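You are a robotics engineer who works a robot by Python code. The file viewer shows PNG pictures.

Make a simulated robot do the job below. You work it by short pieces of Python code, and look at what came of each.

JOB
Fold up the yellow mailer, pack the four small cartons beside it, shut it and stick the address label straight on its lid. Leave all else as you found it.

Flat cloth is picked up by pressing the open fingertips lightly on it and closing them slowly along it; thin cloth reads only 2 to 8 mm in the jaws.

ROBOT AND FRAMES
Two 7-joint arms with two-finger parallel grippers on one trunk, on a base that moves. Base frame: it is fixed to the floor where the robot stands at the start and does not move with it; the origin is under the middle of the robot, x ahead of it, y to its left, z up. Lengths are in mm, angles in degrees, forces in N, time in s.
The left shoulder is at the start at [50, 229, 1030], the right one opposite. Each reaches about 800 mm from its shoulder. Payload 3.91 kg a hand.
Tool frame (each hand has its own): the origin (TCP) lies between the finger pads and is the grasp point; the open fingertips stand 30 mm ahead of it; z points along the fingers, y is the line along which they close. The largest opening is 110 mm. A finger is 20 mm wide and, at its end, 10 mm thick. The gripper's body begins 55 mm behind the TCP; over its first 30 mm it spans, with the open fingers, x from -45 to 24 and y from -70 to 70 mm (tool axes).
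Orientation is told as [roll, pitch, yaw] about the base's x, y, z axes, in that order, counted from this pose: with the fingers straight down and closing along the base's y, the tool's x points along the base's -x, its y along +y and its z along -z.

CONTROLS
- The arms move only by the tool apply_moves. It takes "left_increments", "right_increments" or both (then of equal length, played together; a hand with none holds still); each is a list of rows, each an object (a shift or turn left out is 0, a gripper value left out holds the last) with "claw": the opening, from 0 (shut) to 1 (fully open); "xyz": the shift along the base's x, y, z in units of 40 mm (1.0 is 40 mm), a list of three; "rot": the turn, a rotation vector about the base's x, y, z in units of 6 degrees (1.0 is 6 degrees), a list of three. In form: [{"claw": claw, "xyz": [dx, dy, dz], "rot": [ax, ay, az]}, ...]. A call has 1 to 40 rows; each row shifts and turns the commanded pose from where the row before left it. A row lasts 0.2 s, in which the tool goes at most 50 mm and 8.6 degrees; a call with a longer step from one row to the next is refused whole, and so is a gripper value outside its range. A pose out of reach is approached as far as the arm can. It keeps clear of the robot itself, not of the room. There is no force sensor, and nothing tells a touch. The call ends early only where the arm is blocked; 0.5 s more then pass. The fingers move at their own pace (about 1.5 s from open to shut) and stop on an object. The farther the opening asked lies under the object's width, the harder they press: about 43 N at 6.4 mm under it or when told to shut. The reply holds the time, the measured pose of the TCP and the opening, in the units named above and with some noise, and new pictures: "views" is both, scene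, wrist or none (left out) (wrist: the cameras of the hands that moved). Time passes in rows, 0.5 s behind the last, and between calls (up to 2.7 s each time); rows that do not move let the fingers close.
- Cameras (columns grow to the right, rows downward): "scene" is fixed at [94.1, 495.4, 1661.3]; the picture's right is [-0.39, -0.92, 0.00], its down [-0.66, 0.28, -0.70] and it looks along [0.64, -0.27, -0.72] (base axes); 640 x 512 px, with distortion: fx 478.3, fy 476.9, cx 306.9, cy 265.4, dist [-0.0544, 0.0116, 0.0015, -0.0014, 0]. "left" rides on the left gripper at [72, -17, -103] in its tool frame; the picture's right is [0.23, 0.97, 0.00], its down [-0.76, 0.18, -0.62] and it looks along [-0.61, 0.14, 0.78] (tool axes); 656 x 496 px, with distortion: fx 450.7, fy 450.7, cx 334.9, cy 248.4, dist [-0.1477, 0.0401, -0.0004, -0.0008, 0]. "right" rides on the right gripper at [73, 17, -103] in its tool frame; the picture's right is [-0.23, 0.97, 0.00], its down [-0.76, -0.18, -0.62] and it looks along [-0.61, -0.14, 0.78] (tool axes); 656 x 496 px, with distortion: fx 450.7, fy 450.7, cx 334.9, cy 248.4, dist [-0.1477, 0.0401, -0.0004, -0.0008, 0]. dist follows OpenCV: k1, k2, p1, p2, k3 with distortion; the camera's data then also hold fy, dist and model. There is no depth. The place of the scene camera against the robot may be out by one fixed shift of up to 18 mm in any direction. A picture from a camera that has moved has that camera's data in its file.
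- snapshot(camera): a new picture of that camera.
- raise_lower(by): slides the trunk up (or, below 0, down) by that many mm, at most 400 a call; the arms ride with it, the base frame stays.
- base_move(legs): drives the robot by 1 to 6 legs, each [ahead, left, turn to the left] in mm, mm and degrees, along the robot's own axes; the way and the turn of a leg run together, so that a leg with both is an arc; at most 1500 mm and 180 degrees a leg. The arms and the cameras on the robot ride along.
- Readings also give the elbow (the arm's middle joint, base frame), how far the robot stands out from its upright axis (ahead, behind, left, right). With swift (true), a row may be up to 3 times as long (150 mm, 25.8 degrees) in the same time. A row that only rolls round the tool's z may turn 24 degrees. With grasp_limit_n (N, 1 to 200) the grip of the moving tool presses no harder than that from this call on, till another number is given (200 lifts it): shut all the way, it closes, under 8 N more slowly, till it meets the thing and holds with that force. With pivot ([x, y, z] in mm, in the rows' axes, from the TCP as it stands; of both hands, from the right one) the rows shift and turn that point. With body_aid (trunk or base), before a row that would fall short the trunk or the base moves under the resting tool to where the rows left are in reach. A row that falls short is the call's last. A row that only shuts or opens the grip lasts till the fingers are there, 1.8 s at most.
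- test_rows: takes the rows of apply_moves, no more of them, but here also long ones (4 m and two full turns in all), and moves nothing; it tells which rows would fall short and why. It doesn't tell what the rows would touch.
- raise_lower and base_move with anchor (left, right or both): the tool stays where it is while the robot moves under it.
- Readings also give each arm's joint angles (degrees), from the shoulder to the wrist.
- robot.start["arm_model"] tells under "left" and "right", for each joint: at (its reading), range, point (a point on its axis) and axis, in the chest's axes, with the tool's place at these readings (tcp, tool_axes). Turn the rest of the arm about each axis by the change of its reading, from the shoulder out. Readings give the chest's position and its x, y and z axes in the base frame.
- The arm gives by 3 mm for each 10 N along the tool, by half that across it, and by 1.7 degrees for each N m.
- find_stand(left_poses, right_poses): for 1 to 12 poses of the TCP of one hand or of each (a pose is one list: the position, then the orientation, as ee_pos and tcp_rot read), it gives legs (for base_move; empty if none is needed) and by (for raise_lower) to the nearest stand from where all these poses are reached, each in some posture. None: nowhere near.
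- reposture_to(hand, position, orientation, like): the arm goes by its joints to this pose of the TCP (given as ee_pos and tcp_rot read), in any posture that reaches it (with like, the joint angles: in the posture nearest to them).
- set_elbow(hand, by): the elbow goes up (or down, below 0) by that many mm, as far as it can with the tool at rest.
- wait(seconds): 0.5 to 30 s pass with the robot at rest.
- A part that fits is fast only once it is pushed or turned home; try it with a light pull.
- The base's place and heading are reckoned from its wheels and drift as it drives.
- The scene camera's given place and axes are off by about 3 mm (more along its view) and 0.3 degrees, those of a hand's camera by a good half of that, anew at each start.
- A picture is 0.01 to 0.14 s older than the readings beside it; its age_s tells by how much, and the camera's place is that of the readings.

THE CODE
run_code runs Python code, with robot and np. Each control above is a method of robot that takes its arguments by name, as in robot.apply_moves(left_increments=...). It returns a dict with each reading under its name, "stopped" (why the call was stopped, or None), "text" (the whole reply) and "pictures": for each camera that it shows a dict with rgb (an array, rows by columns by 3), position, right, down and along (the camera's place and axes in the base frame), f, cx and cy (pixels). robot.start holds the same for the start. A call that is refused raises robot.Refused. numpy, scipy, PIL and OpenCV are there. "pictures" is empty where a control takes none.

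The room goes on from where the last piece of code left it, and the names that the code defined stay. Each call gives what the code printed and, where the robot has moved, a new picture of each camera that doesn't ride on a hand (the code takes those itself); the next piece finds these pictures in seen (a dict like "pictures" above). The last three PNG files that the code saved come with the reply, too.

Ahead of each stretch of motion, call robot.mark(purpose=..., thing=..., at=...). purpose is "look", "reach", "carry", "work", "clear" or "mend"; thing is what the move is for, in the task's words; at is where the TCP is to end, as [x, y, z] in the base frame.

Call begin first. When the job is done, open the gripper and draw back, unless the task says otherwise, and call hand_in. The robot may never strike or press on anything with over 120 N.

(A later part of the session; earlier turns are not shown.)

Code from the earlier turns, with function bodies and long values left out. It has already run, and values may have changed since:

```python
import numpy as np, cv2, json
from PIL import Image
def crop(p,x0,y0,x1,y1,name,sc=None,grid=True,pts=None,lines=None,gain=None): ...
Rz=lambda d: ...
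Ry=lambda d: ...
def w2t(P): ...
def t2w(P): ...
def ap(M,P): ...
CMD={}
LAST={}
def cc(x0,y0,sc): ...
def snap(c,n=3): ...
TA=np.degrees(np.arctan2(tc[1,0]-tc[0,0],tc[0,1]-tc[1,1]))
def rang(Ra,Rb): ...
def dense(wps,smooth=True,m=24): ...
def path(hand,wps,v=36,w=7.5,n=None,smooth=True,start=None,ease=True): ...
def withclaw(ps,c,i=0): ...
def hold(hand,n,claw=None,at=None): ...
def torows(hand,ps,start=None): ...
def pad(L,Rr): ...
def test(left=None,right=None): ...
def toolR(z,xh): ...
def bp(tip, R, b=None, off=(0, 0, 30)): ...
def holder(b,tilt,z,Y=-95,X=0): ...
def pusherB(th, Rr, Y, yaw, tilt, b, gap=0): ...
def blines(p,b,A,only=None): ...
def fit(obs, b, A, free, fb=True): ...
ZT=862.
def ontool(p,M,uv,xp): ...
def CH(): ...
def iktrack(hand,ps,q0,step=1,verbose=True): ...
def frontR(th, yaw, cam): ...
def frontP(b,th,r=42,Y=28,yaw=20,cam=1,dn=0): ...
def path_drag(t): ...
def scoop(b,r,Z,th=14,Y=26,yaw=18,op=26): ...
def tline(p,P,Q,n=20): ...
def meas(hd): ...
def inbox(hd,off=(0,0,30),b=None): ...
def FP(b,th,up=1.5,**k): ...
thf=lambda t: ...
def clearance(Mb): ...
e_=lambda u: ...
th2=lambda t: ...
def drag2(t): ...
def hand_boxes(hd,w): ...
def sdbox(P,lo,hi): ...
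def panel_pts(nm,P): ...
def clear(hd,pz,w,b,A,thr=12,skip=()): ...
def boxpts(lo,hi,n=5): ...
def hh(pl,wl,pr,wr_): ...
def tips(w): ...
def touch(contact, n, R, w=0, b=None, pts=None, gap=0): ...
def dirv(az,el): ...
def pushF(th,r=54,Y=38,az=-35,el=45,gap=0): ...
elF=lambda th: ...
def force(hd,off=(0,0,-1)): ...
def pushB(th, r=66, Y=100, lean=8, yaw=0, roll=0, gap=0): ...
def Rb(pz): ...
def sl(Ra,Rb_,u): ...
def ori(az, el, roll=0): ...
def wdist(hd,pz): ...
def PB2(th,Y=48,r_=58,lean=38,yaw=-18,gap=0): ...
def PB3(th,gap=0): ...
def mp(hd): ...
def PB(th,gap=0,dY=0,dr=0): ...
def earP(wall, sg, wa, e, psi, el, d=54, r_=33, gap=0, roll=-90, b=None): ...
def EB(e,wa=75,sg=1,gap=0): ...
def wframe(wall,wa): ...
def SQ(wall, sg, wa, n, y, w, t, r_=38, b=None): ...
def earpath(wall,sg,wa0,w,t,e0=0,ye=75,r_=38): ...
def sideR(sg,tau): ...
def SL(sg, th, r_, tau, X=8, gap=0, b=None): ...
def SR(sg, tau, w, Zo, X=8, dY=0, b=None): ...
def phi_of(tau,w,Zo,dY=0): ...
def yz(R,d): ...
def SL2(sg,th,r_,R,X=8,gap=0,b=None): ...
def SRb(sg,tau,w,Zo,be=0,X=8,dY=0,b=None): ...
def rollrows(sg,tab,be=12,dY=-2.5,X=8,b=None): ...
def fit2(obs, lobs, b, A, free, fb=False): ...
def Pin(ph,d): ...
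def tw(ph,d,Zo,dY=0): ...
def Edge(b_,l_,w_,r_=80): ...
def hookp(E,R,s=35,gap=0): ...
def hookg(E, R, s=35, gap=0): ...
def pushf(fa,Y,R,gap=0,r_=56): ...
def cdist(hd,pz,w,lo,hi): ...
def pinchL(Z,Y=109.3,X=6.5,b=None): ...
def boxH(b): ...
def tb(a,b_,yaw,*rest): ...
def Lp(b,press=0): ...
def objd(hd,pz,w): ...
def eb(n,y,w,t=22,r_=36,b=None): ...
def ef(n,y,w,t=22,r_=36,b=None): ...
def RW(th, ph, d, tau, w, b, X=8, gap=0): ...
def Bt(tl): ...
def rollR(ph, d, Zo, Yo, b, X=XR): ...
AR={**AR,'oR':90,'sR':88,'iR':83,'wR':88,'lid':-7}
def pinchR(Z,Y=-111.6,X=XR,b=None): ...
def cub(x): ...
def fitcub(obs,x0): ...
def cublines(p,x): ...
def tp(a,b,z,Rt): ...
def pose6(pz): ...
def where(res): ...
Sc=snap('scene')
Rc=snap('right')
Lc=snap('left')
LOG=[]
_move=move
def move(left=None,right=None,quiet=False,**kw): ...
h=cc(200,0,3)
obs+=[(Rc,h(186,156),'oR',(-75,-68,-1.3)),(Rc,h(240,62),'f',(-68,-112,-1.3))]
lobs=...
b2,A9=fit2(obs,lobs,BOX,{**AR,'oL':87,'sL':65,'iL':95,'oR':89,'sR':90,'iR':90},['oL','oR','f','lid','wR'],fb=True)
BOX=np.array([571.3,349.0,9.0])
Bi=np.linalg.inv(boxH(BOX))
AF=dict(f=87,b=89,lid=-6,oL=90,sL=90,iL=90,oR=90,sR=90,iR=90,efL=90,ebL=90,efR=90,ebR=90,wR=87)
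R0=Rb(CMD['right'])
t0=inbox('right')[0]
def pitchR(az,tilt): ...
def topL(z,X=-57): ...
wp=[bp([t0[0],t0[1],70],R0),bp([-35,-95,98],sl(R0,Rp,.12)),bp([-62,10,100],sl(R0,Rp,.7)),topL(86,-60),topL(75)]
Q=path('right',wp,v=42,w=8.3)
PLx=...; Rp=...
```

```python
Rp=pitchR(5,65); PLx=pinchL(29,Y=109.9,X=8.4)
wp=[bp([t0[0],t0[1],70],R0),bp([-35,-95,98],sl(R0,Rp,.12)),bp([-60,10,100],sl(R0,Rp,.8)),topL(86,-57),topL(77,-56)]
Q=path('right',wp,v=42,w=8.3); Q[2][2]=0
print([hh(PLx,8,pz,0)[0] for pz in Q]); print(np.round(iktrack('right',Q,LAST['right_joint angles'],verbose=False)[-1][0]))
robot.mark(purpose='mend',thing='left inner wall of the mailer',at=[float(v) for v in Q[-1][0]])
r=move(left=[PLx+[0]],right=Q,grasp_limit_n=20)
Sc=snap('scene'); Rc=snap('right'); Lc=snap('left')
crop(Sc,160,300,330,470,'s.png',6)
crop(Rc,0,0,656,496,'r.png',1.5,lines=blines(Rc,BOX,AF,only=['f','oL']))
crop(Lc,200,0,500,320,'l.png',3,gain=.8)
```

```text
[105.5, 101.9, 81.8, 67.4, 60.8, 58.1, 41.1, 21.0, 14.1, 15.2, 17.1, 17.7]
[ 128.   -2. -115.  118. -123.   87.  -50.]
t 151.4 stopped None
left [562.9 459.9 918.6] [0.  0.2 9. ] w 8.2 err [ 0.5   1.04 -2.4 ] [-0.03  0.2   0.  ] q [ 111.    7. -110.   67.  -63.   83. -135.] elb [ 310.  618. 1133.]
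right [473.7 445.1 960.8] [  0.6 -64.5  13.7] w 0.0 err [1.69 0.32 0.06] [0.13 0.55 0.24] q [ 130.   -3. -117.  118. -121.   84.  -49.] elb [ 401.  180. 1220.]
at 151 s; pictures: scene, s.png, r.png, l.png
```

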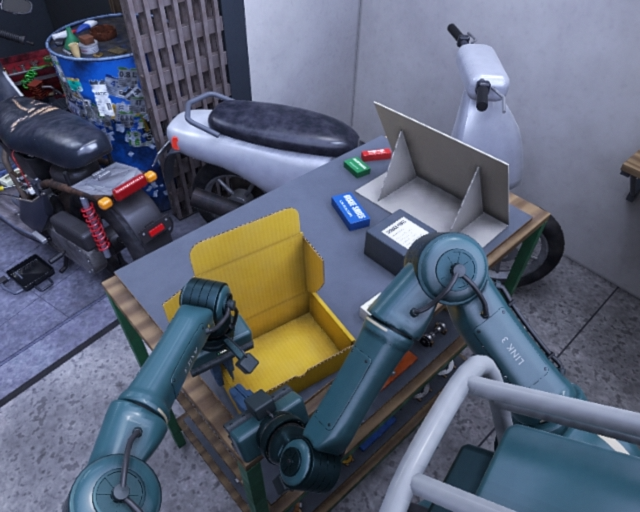

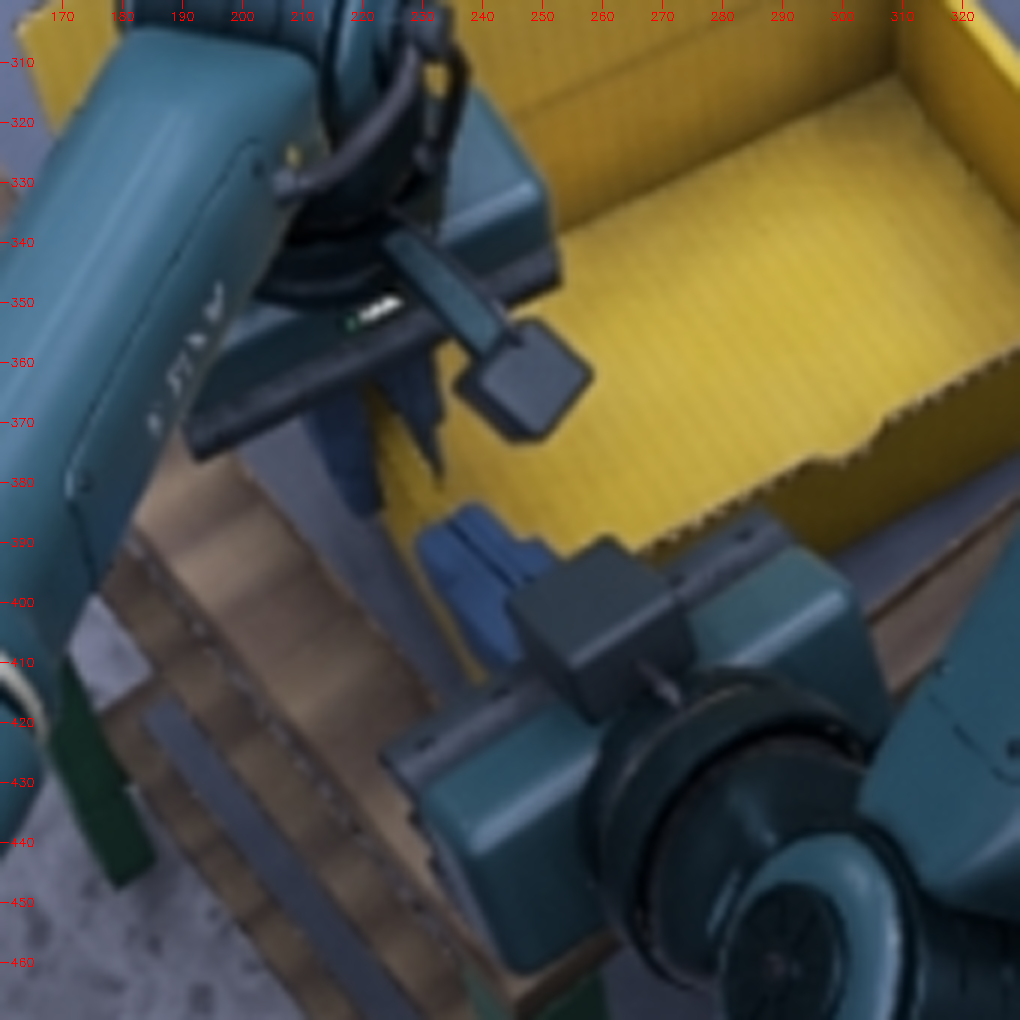

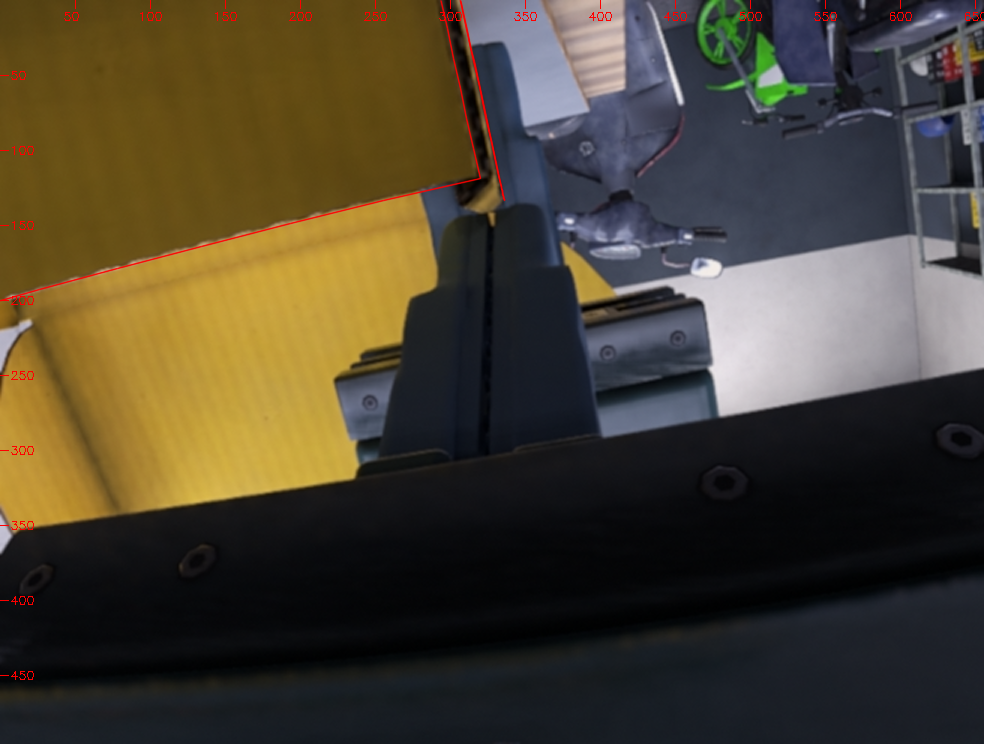

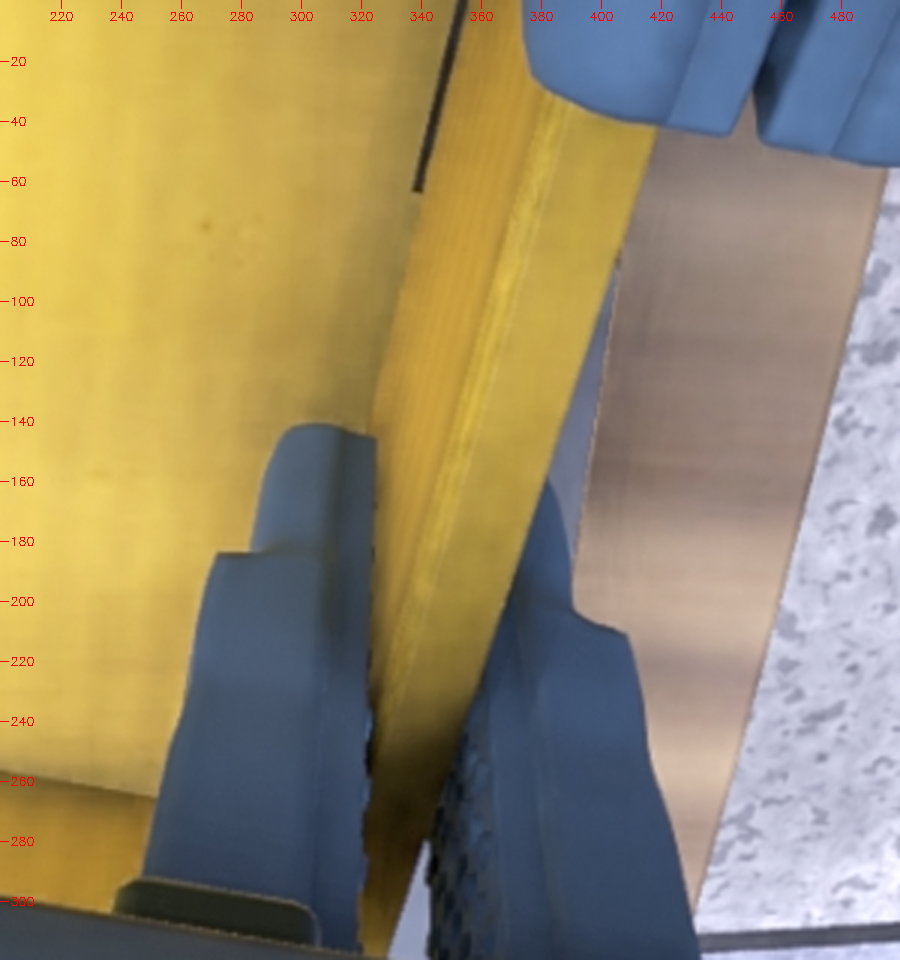

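```python
crop(Rc,280,90,370,170,'r0.png',10,gain=.6)
def topL(z,X=-56): return touch([X,111,z],[0,0,1],Rp)
robot.mark(purpose='work',thing='top of the left wall of the mailer',at=[float(v) for v in topL(70)[0]])
r=move(right=[topL(70)+[None],topL(65)+[None],topL(63)+[None]])
print(force('right'),inbox('right',(10,0,30))[0])
Rc=snap('right'); Lc=snap('left')
crop(Rc,280,90,370,170,'r.png',10,gain=.6)
crop(Lc,200,0,500,320,'l.png',3,gain=.8)
```

```text
t 152.3 stopped None
left [563.  459.7 918.1] [0.  0.  9.3] w 8.2 err [ 0.6   0.84 -2.9 ] [0.  0.  0.3] q [ 111.    7. -111.   66.  -64.   83. -135.] elb [ 307.  618. 1136.]
right [472.  445.1 956.5] [  1.3 -66.4  13. ] w 0.0 err [-0.24  1.8   9.76] [ 0.85 -1.24  0.18] q [ 130.   -4. -118.  118. -124.   85.  -47.] elb [ 403.  188. 1217.]
[13.44 13.29 65.6 ] [-59.67 112.77  73.33]
at 152 s; pictures: scene, r0.png, r.png, l.png
```

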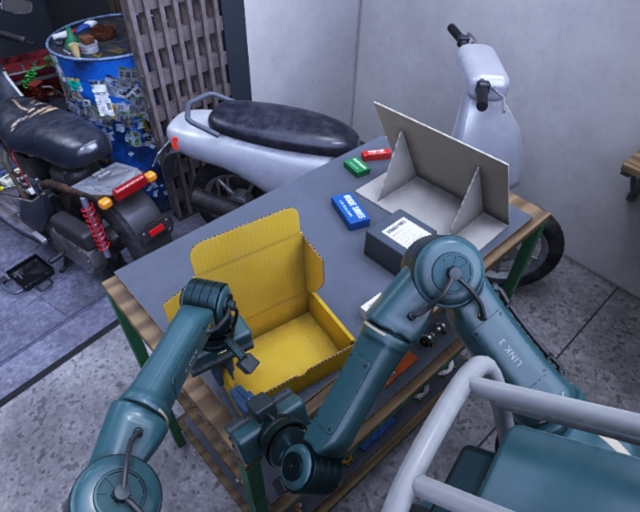

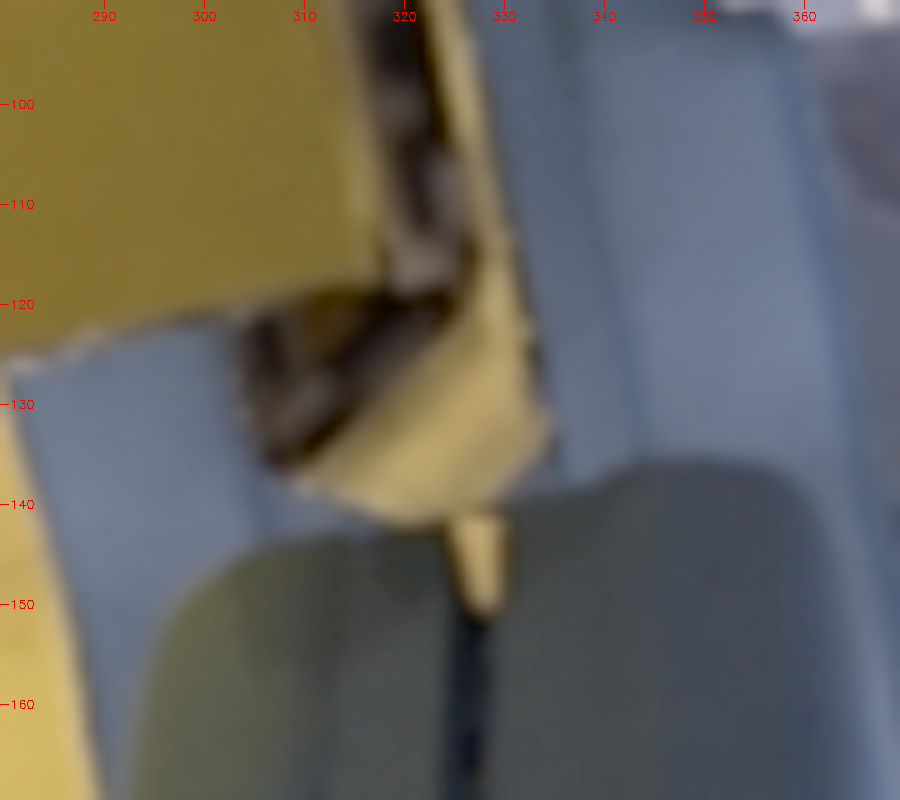

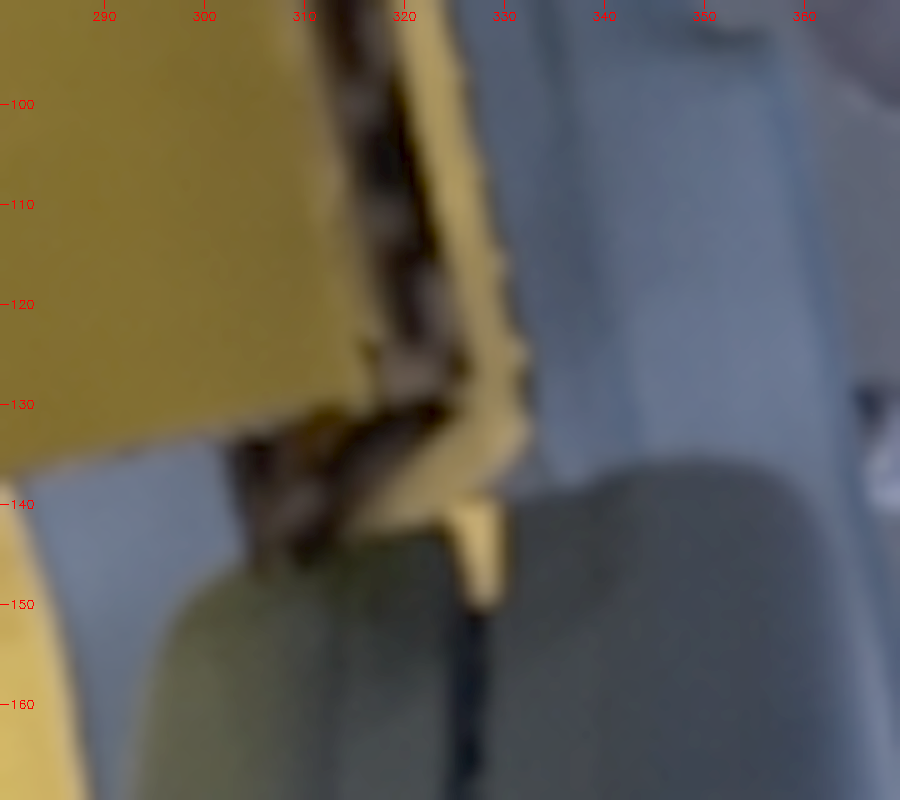

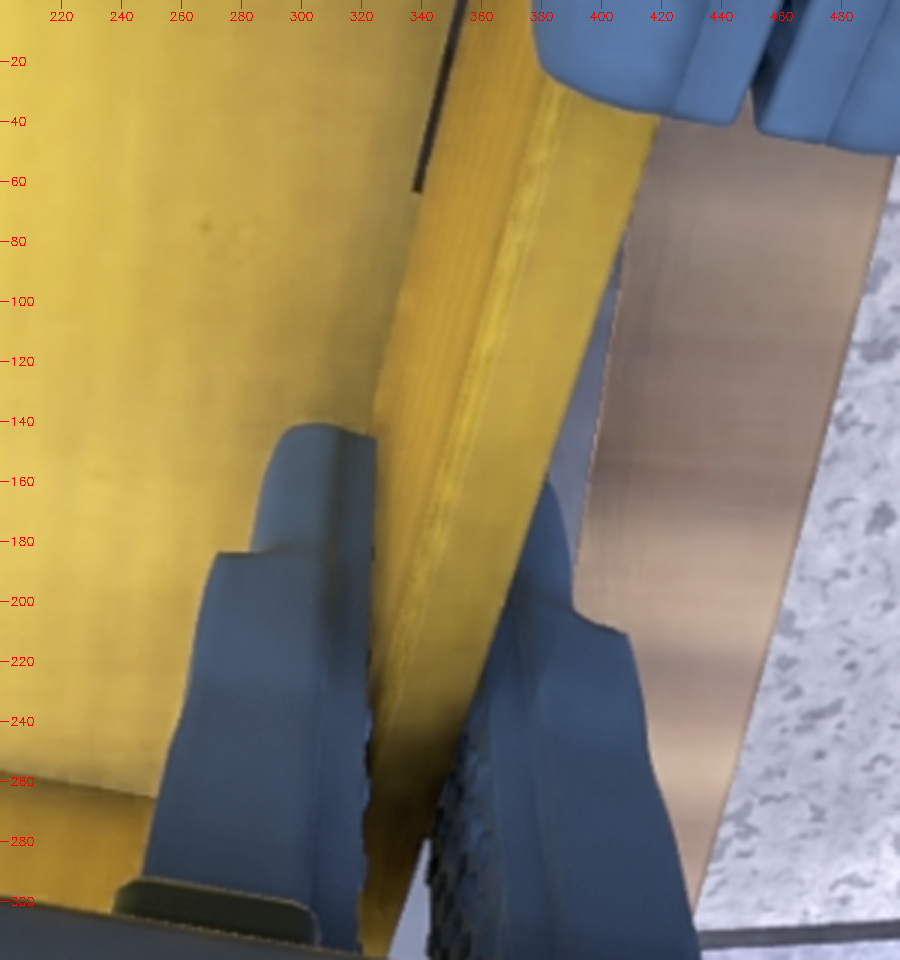

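```python
r=move(left=hold('left',2,0),grasp_limit_n=9)
print(force('right'),inbox('right',(10,0,30))[0])
Rc=snap('right'); Lc=snap('left')
crop(Rc,280,90,370,170,'r.png',10,gain=.6)
crop(Lc,200,0,500,320,'l.png',3,gain=.8)
```

```text
t 152.8 stopped None
left [563.  459.8 918.1] [0.  0.  9.3] w 8.2 err [ 0.6   0.94 -2.9 ] [0.  0.  0.3] q [ 111.    7. -111.   66.  -64.   83. -135.] elb [ 307.  618. 1136.]
right [472.  445.  956.3] [  1.3 -66.8  13.1] w 0.0 err [-0.24  1.7   9.56] [ 0.94 -1.63  0.29] q [ 130.   -4. -118.  118. -124.   85.  -47.] elb [ 400.  189. 1219.]
[13.15 12.62 64.35] [-59.54 112.72  73.29]
at 153 s; pictures: scene, r.png, l.png
```

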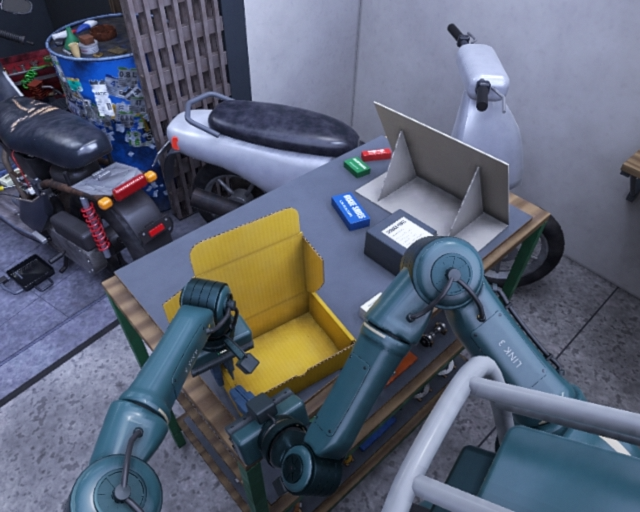

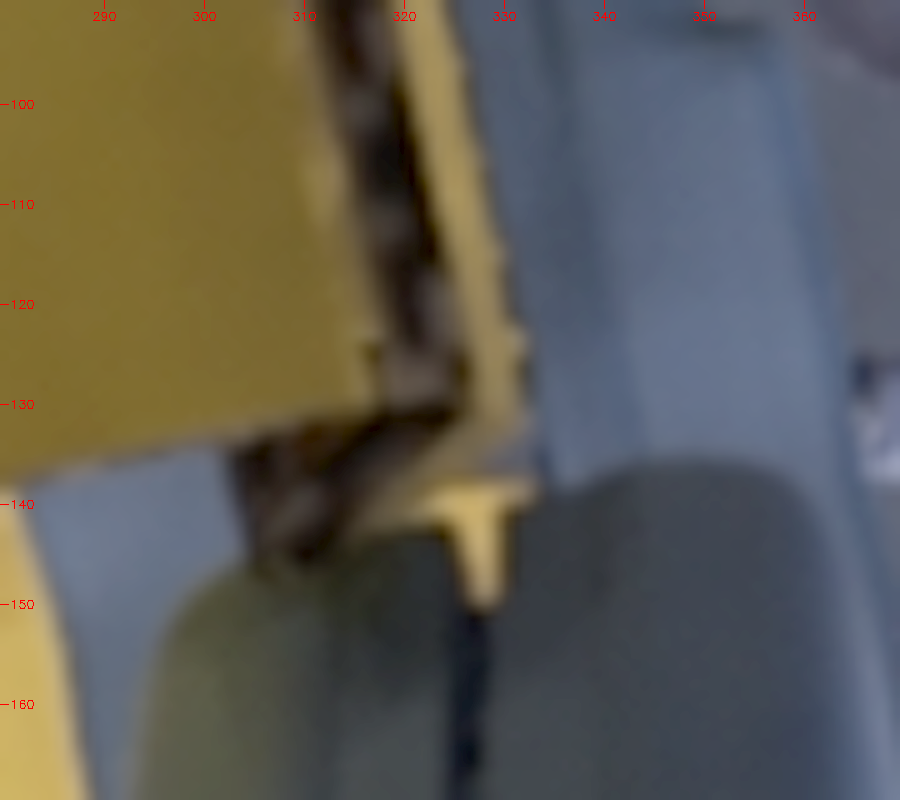

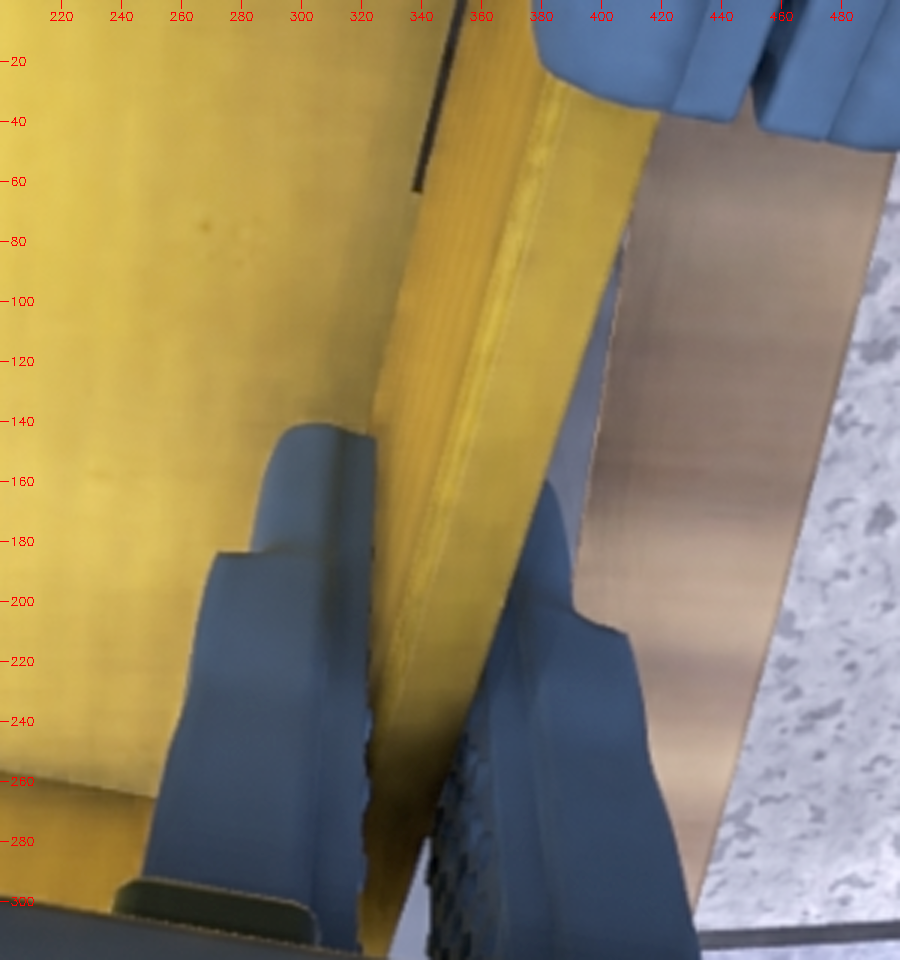

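```python
r=move(right=[topL(69)+[None],topL(74)+[None]],quiet=True)
r=move(left=hold('left',2,8.0),grasp_limit_n=200)
print(force('right'),inbox('right',(10,0,30))[0])
Lc0=Lc; Rc=snap('right'); Lc=snap('left',5)
crop(Rc,280,90,370,170,'r.png',10,gain=.6)
a_=cv2.resize(Lc0['rgb'][0:90,310:380],None,fx=8,fy=8,interpolation=cv2.INTER_CUBIC); b_=cv2.resize(Lc['rgb'][0:90,310:380],None,fx=8,fy=8,interpolation=cv2.INTER_CUBIC)
Image.fromarray(np.hstack([a_,b_]).astype(np.uint8)).save('l.png')
```

```text
t 154.2 stopped None
left [563.1 460.1 918.3] [ 0.1 -0.2  9. ] w 8.2 err [ 0.7   1.24 -2.7 ] [ 0.13 -0.18  0.  ] q [ 111.    7. -110.   67.  -64.   83. -135.] elb [ 311.  621. 1136.]
right [473.9 442.7 957.9] [  0.2 -65.   14. ] w 0.0 err [ 1.66 -0.6   0.16] [0.08 0.02 0.18] q [ 130.   -3. -117.  118. -122.   84.  -49.] elb [ 401.  183. 1220.]
[ 7.77 -5.87  8.91] [-58.68 109.89  74.16]
at 154 s; pictures: scene, r.png, l.png
```

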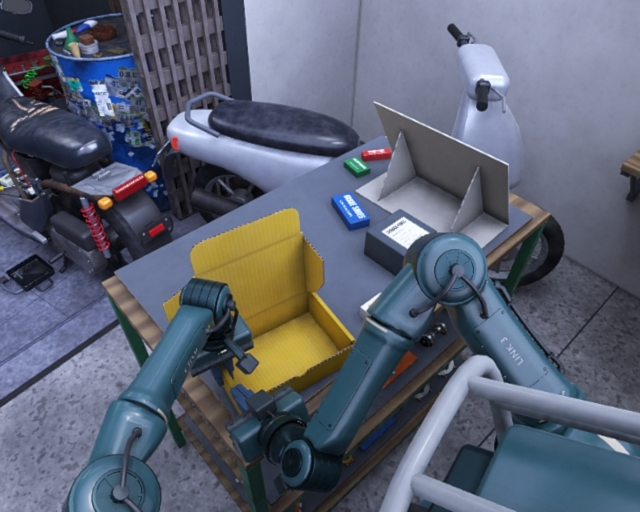

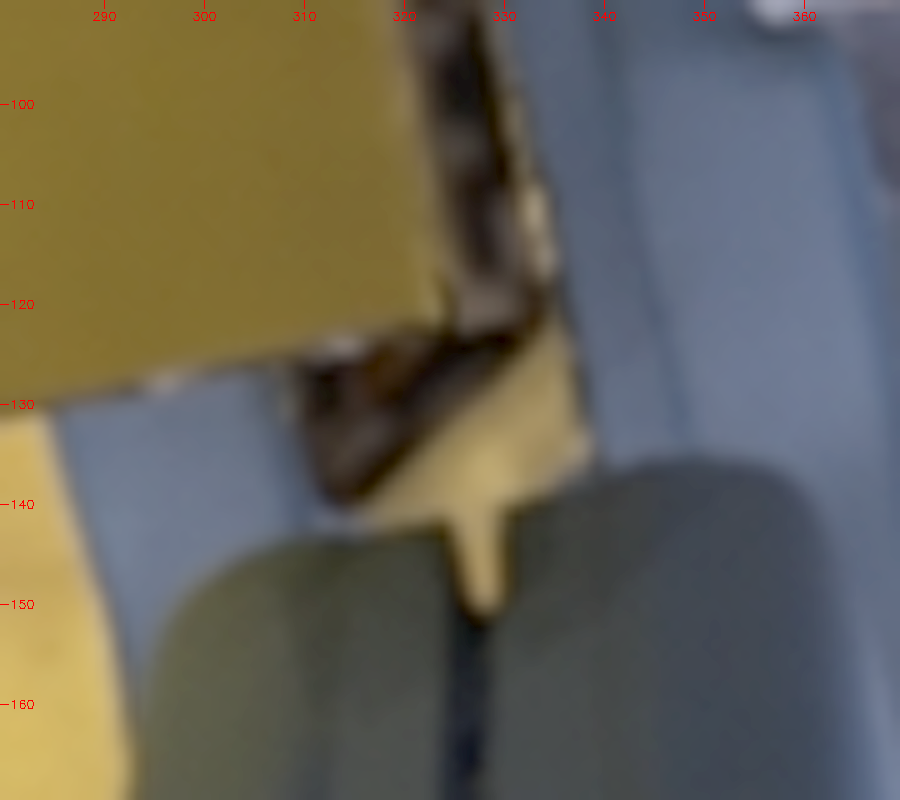

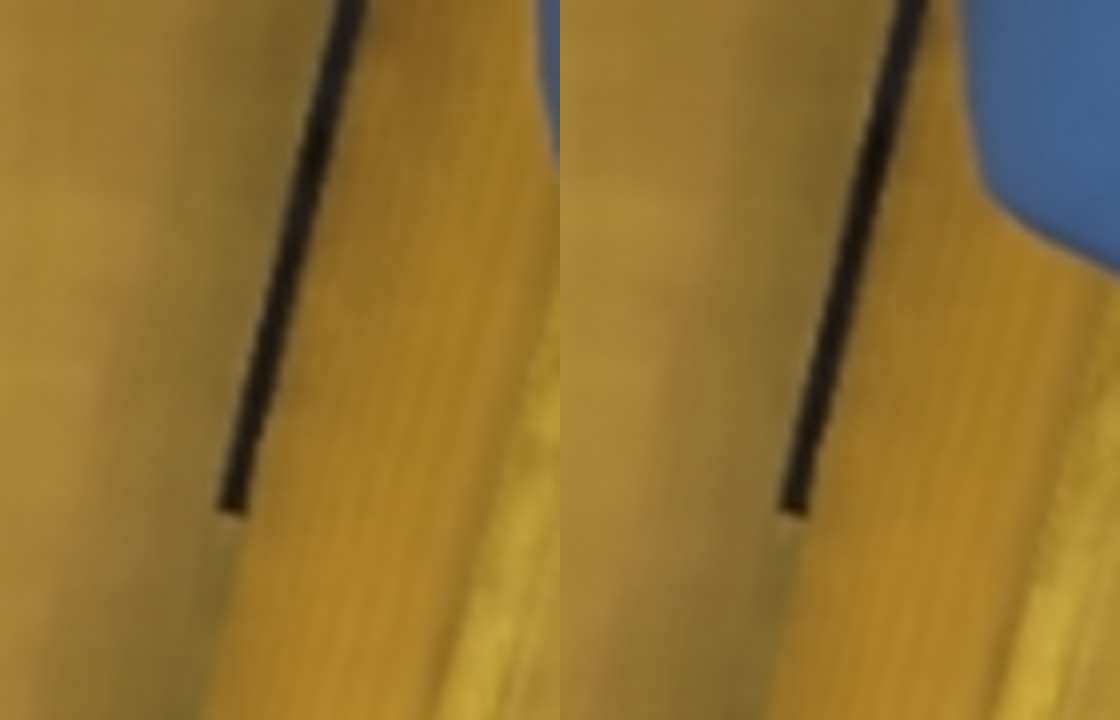

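```python
r=move(left=hold('left',2,8.8),quiet=True); print(r['left_width'],r['t'])
Rc=snap('right'); Lc=snap('left',5)
crop(Rc,280,90,370,170,'r.png',10,gain=.6)
a_=cv2.resize(Lc0['rgb'][0:90,310:380],None,fx=8,fy=8,interpolation=cv2.INTER_CUBIC); b_=cv2.resize(Lc['rgb'][0:90,310:380],None,fx=8,fy=8,interpolation=cv2.INTER_CUBIC)
Image.fromarray(np.hstack([a_,b_]).astype(np.uint8)).save('l.png')
```

```text
8.8 155.2
at 155 s; pictures: scene, r.png, l.png
```

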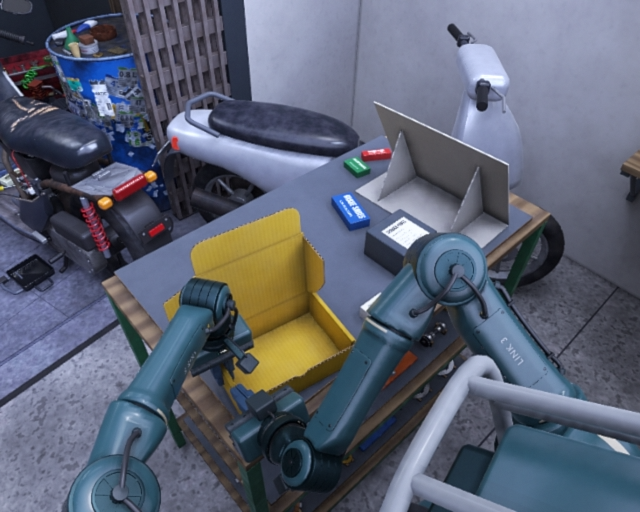

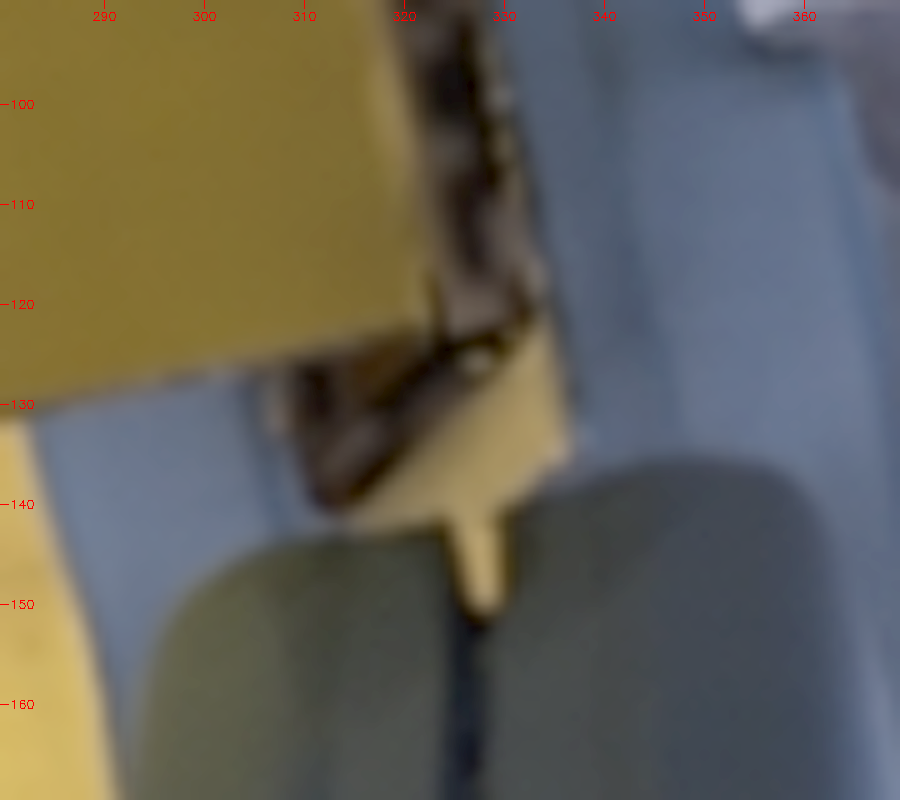

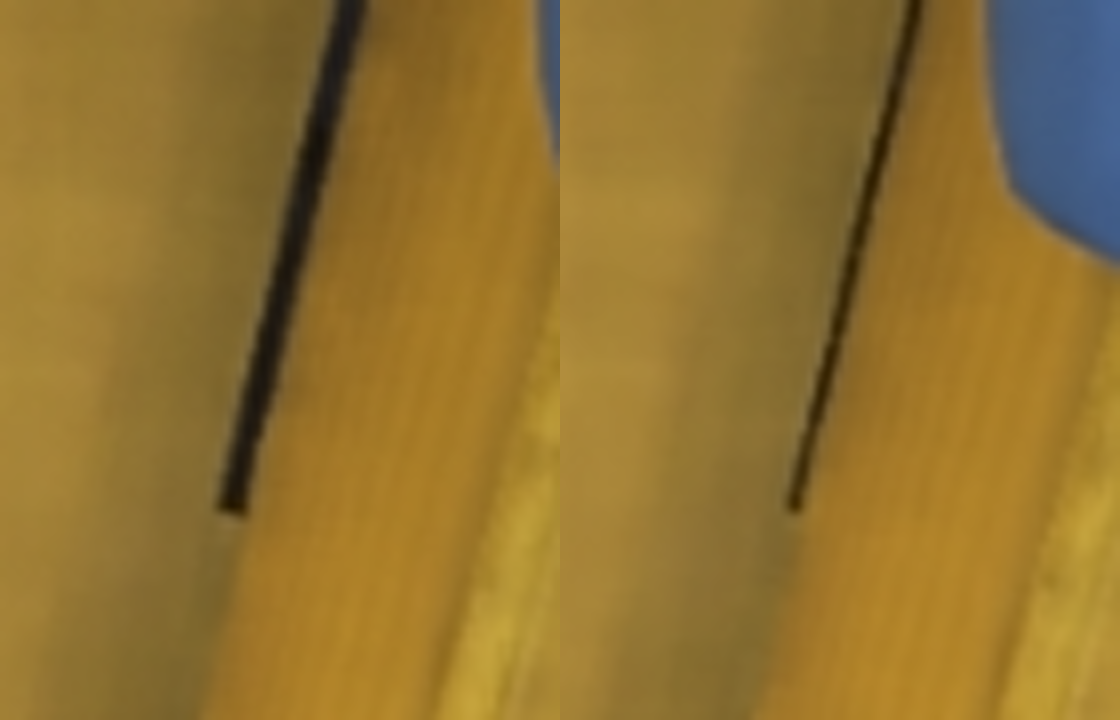

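```python
def topL(z,X=-56): return touch([X,110.3,z],[0,0,1],Rp)
r=move(right=[topL(69)+[None],topL(64)+[None],topL(62)+[None]])
print(force('right'),inbox('right',(10,0,30))[0])
Rc=snap('right'); Lc=snap('left',5)
crop(Rc,280,90,370,170,'r.png',10,gain=.6)
crop(Lc,200,0,500,320,'l.png',3,gain=.8)
```

```text
t 156.8 stopped None
left [561.8 458.3 920.1] [ 0.1 -0.2  9.2] w 12.8 err [-0.6  -0.56 -0.9 ] [ 0.13 -0.18  0.2 ] q [ 111.    7. -110.   67.  -64.   83. -135.] elb [ 308.  623. 1138.]
right [473.8 442.3 954.4] [  0.9 -66.8  13.2] w 0.0 err [ 1.45 -0.3   8.66] [ 0.78 -1.66  0.02] q [ 130.   -4. -118.  118. -124.   85.  -47.] elb [ 403.  188. 1220.]
[17.89 -2.75 60.36] [-58.17 109.6   71.39]
at 157 s; pictures: scene, r.png, l.png
```

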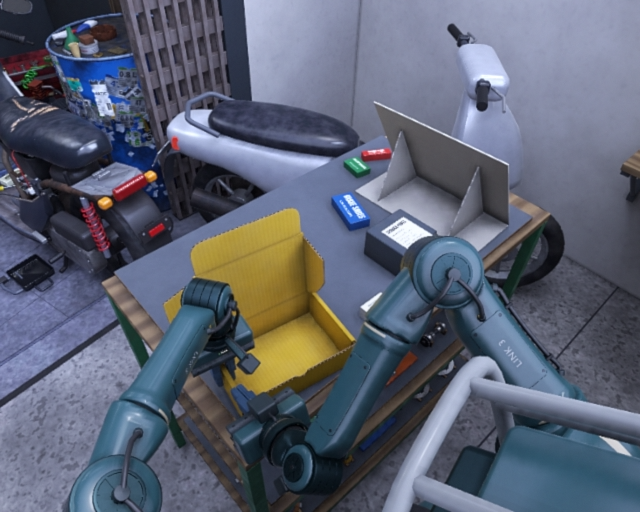

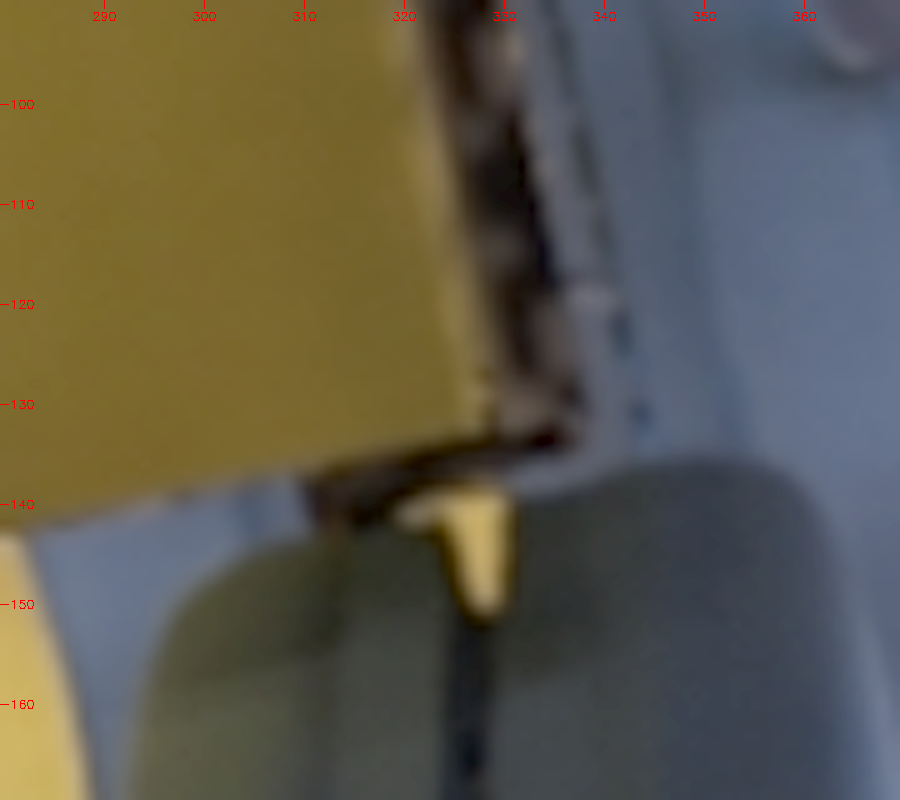

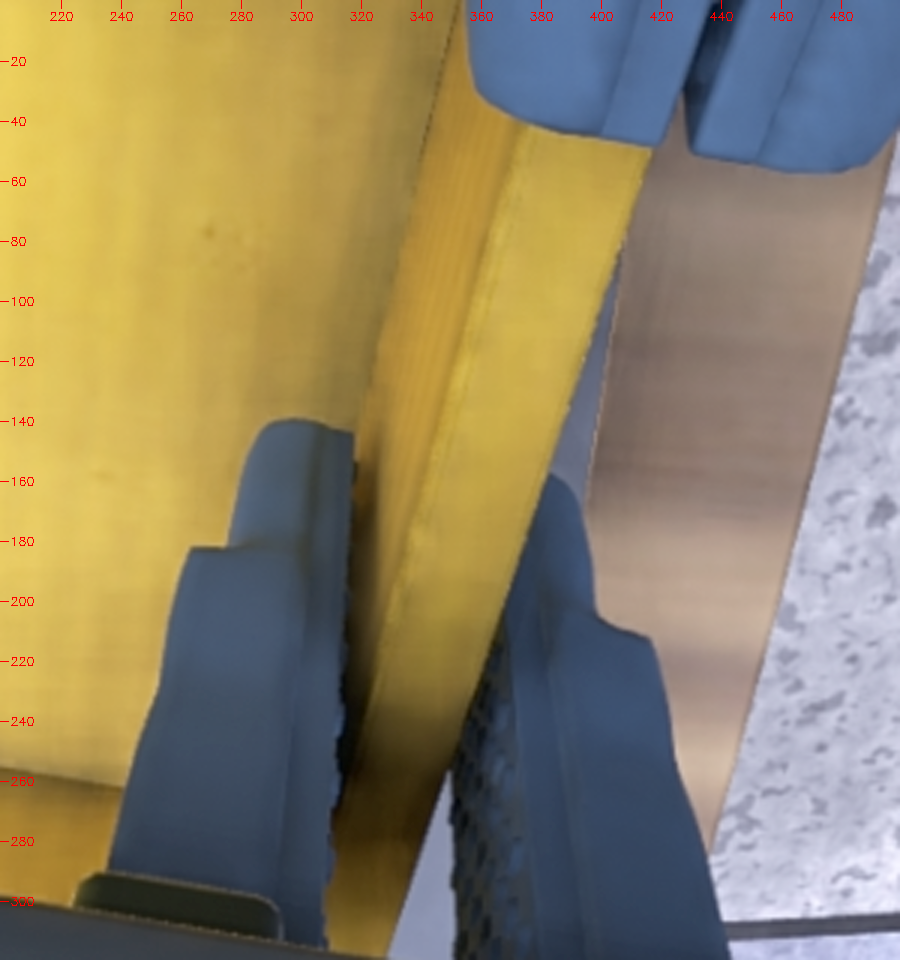

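```python
robot.mark(purpose='clear',thing='left wall of the mailer',at=[float(v) for v in topL(88)[0]])
r=move(left=[[CMD['left'][0]+[0,0,4],CMD['left'][1],30],[CMD['left'][0]+[0,0,18],CMD['left'][1],None]],right=[topL(73)+[None],touch([-60,100,86],[0,0,1],Rp)+[None]],grasp_limit_n=20)
Rc=snap('right'); Lc=snap('left',5); Sc=snap('scene')
crop(Rc,280,60,400,170,'r.png',8,gain=.6)
crop(Lc,200,0,500,320,'l.png',3,gain=.8)
```

```text
t 157.8 stopped None
left [561.3 459.  937.2] [-0.2 -0.1  9. ] w 30.0 err [-1.1   0.14 -1.8 ] [-0.18 -0.13 -0.  ] q [ 113.    7. -109.   66.  -63.   85. -136.] elb [ 308.  618. 1144.]
right [471.6 432.4 969.4] [  0.3 -64.9  13.9] w 0.0 err [ 1.59  0.59 -0.34] [0.1  0.13 0.17] q [ 132.   -0. -116.  121. -121.   84.  -49.] elb [ 403.  168. 1229.]
at 158 s; pictures: scene, r.png, l.png
```

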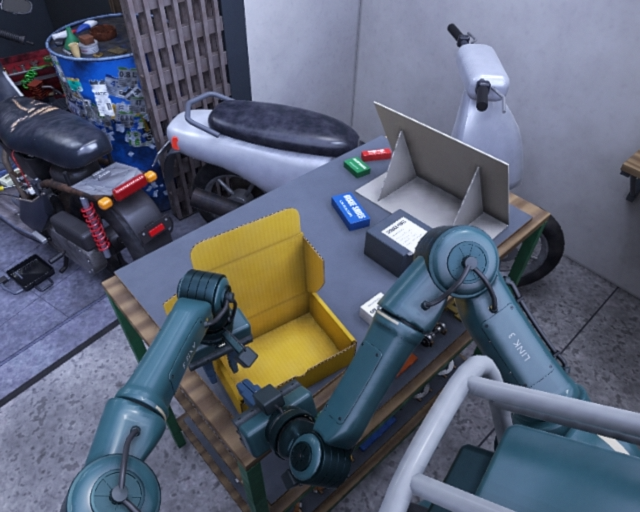

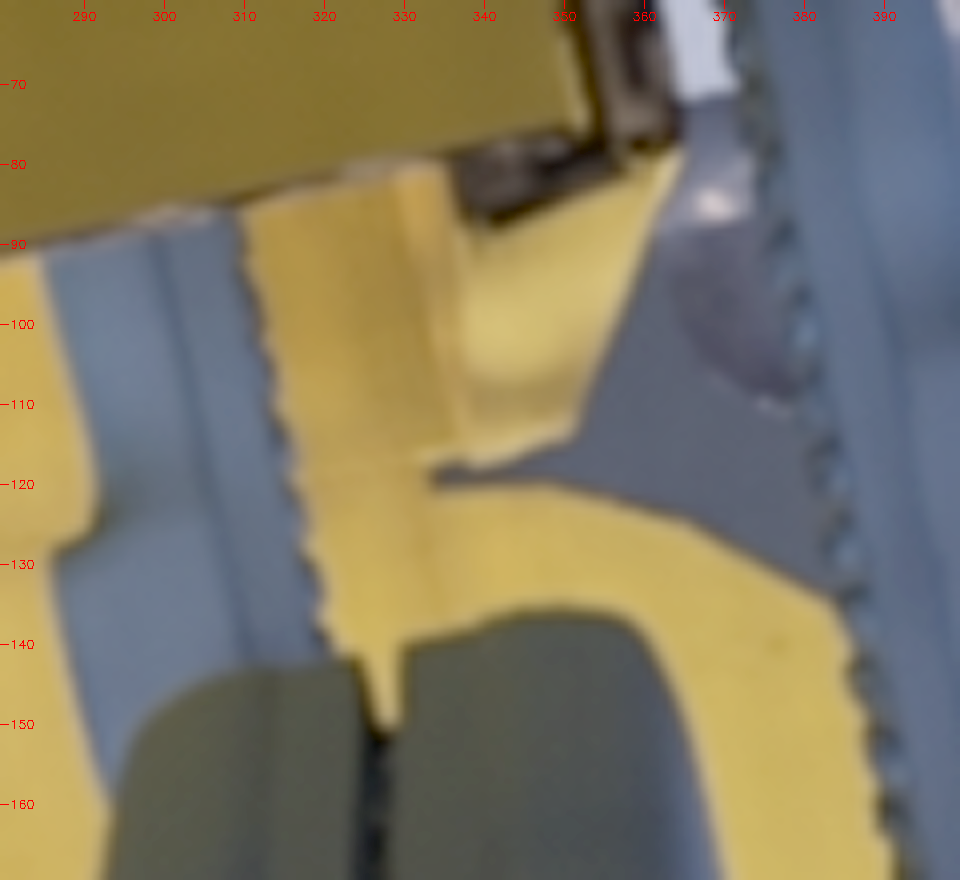

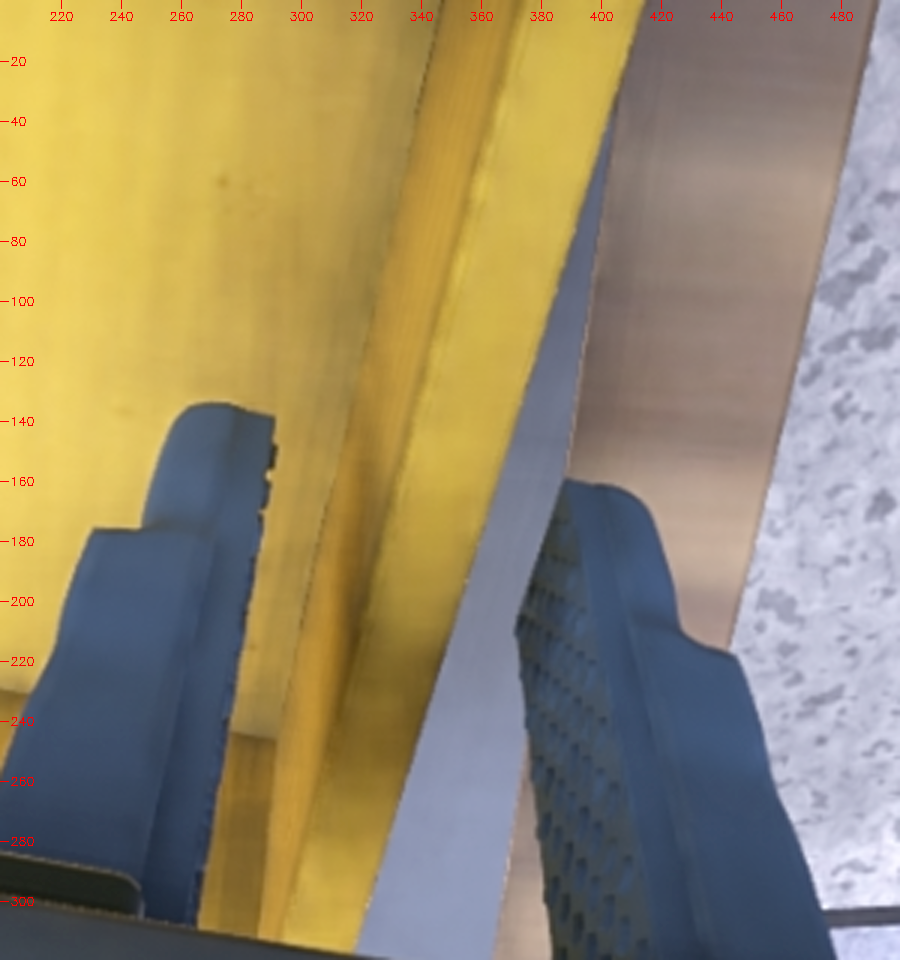

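```python
RV=toolR([0,0,-1],[-1,0,0])
def vert(a,b,z,az): return tp(a,b,z,Rz(az)@RV)
R0=CMD['right'][1]; gW=vert(57.5,-360,8,0)
wp=[[bp([-55,20,100],RV)[0]+[0,0,-8],sl(R0,gW[1],.35)],[bp([-45,-110,100],RV)[0],sl(R0,gW[1],.8)],vert(55,-345,82,0),vert(57.5,-360,45,0),gW]
Q=path('right',wp,v=42,w=8.3)
RL=CMD['left'][1]
PL=path('left',[[CMD['left'][0]+[0,0,42],RL],[bp([-15,170,112],RV)[0],RL],[tp(-70,200,125,RV)[0],RL]],v=36)
L_,R_,n=pad(PL,Q)
for i in range(n):
    print(i,w2t(R_[i][0]+30*R_[i][1][:,2]).round(),hh(L_[i],30,R_[i],40)[0],clear('right',R_[i],min(80,14*i),BOX,AF,thr=12),clear('left',L_[i],30,BOX,AF,thr=8),round(wdist('left',L_[i])))
test(left=PL,right=Q)
```

```text
0 [ 56. -39.  96.] 15.3 [] [] 538
1 [ 62. -68.  98.] 20.3 [] [] 542
2 [ 63. -98. 100.] 34.6 [] [] 528
3 [  60. -131.  100.] 66.9 [] [] 508
4 [  51. -167.  101.] 128.5 [] [] 484
5 [  43. -205.  101.] 189.4 [] [] 459
6 [  38. -243.  101.] 250.0 [] [] 433
7 [  43. -284.   97.] 313.2 [] [] 407
8 [  51. -323.   90.] 372.9 [] [] 379
9 [  57. -355.   68.] 424.8 [] [] 351
10 [  58. -360.   27.] 440.5 [] [] 339
11 [  58. -360.    8.] 442.5 [(8.0, 'tip+', 'TABLE'), (8.0, 'tip-', 'TABLE')] [] 339
12 rows: every row is in reach
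at 158 s; pictures: scene
```

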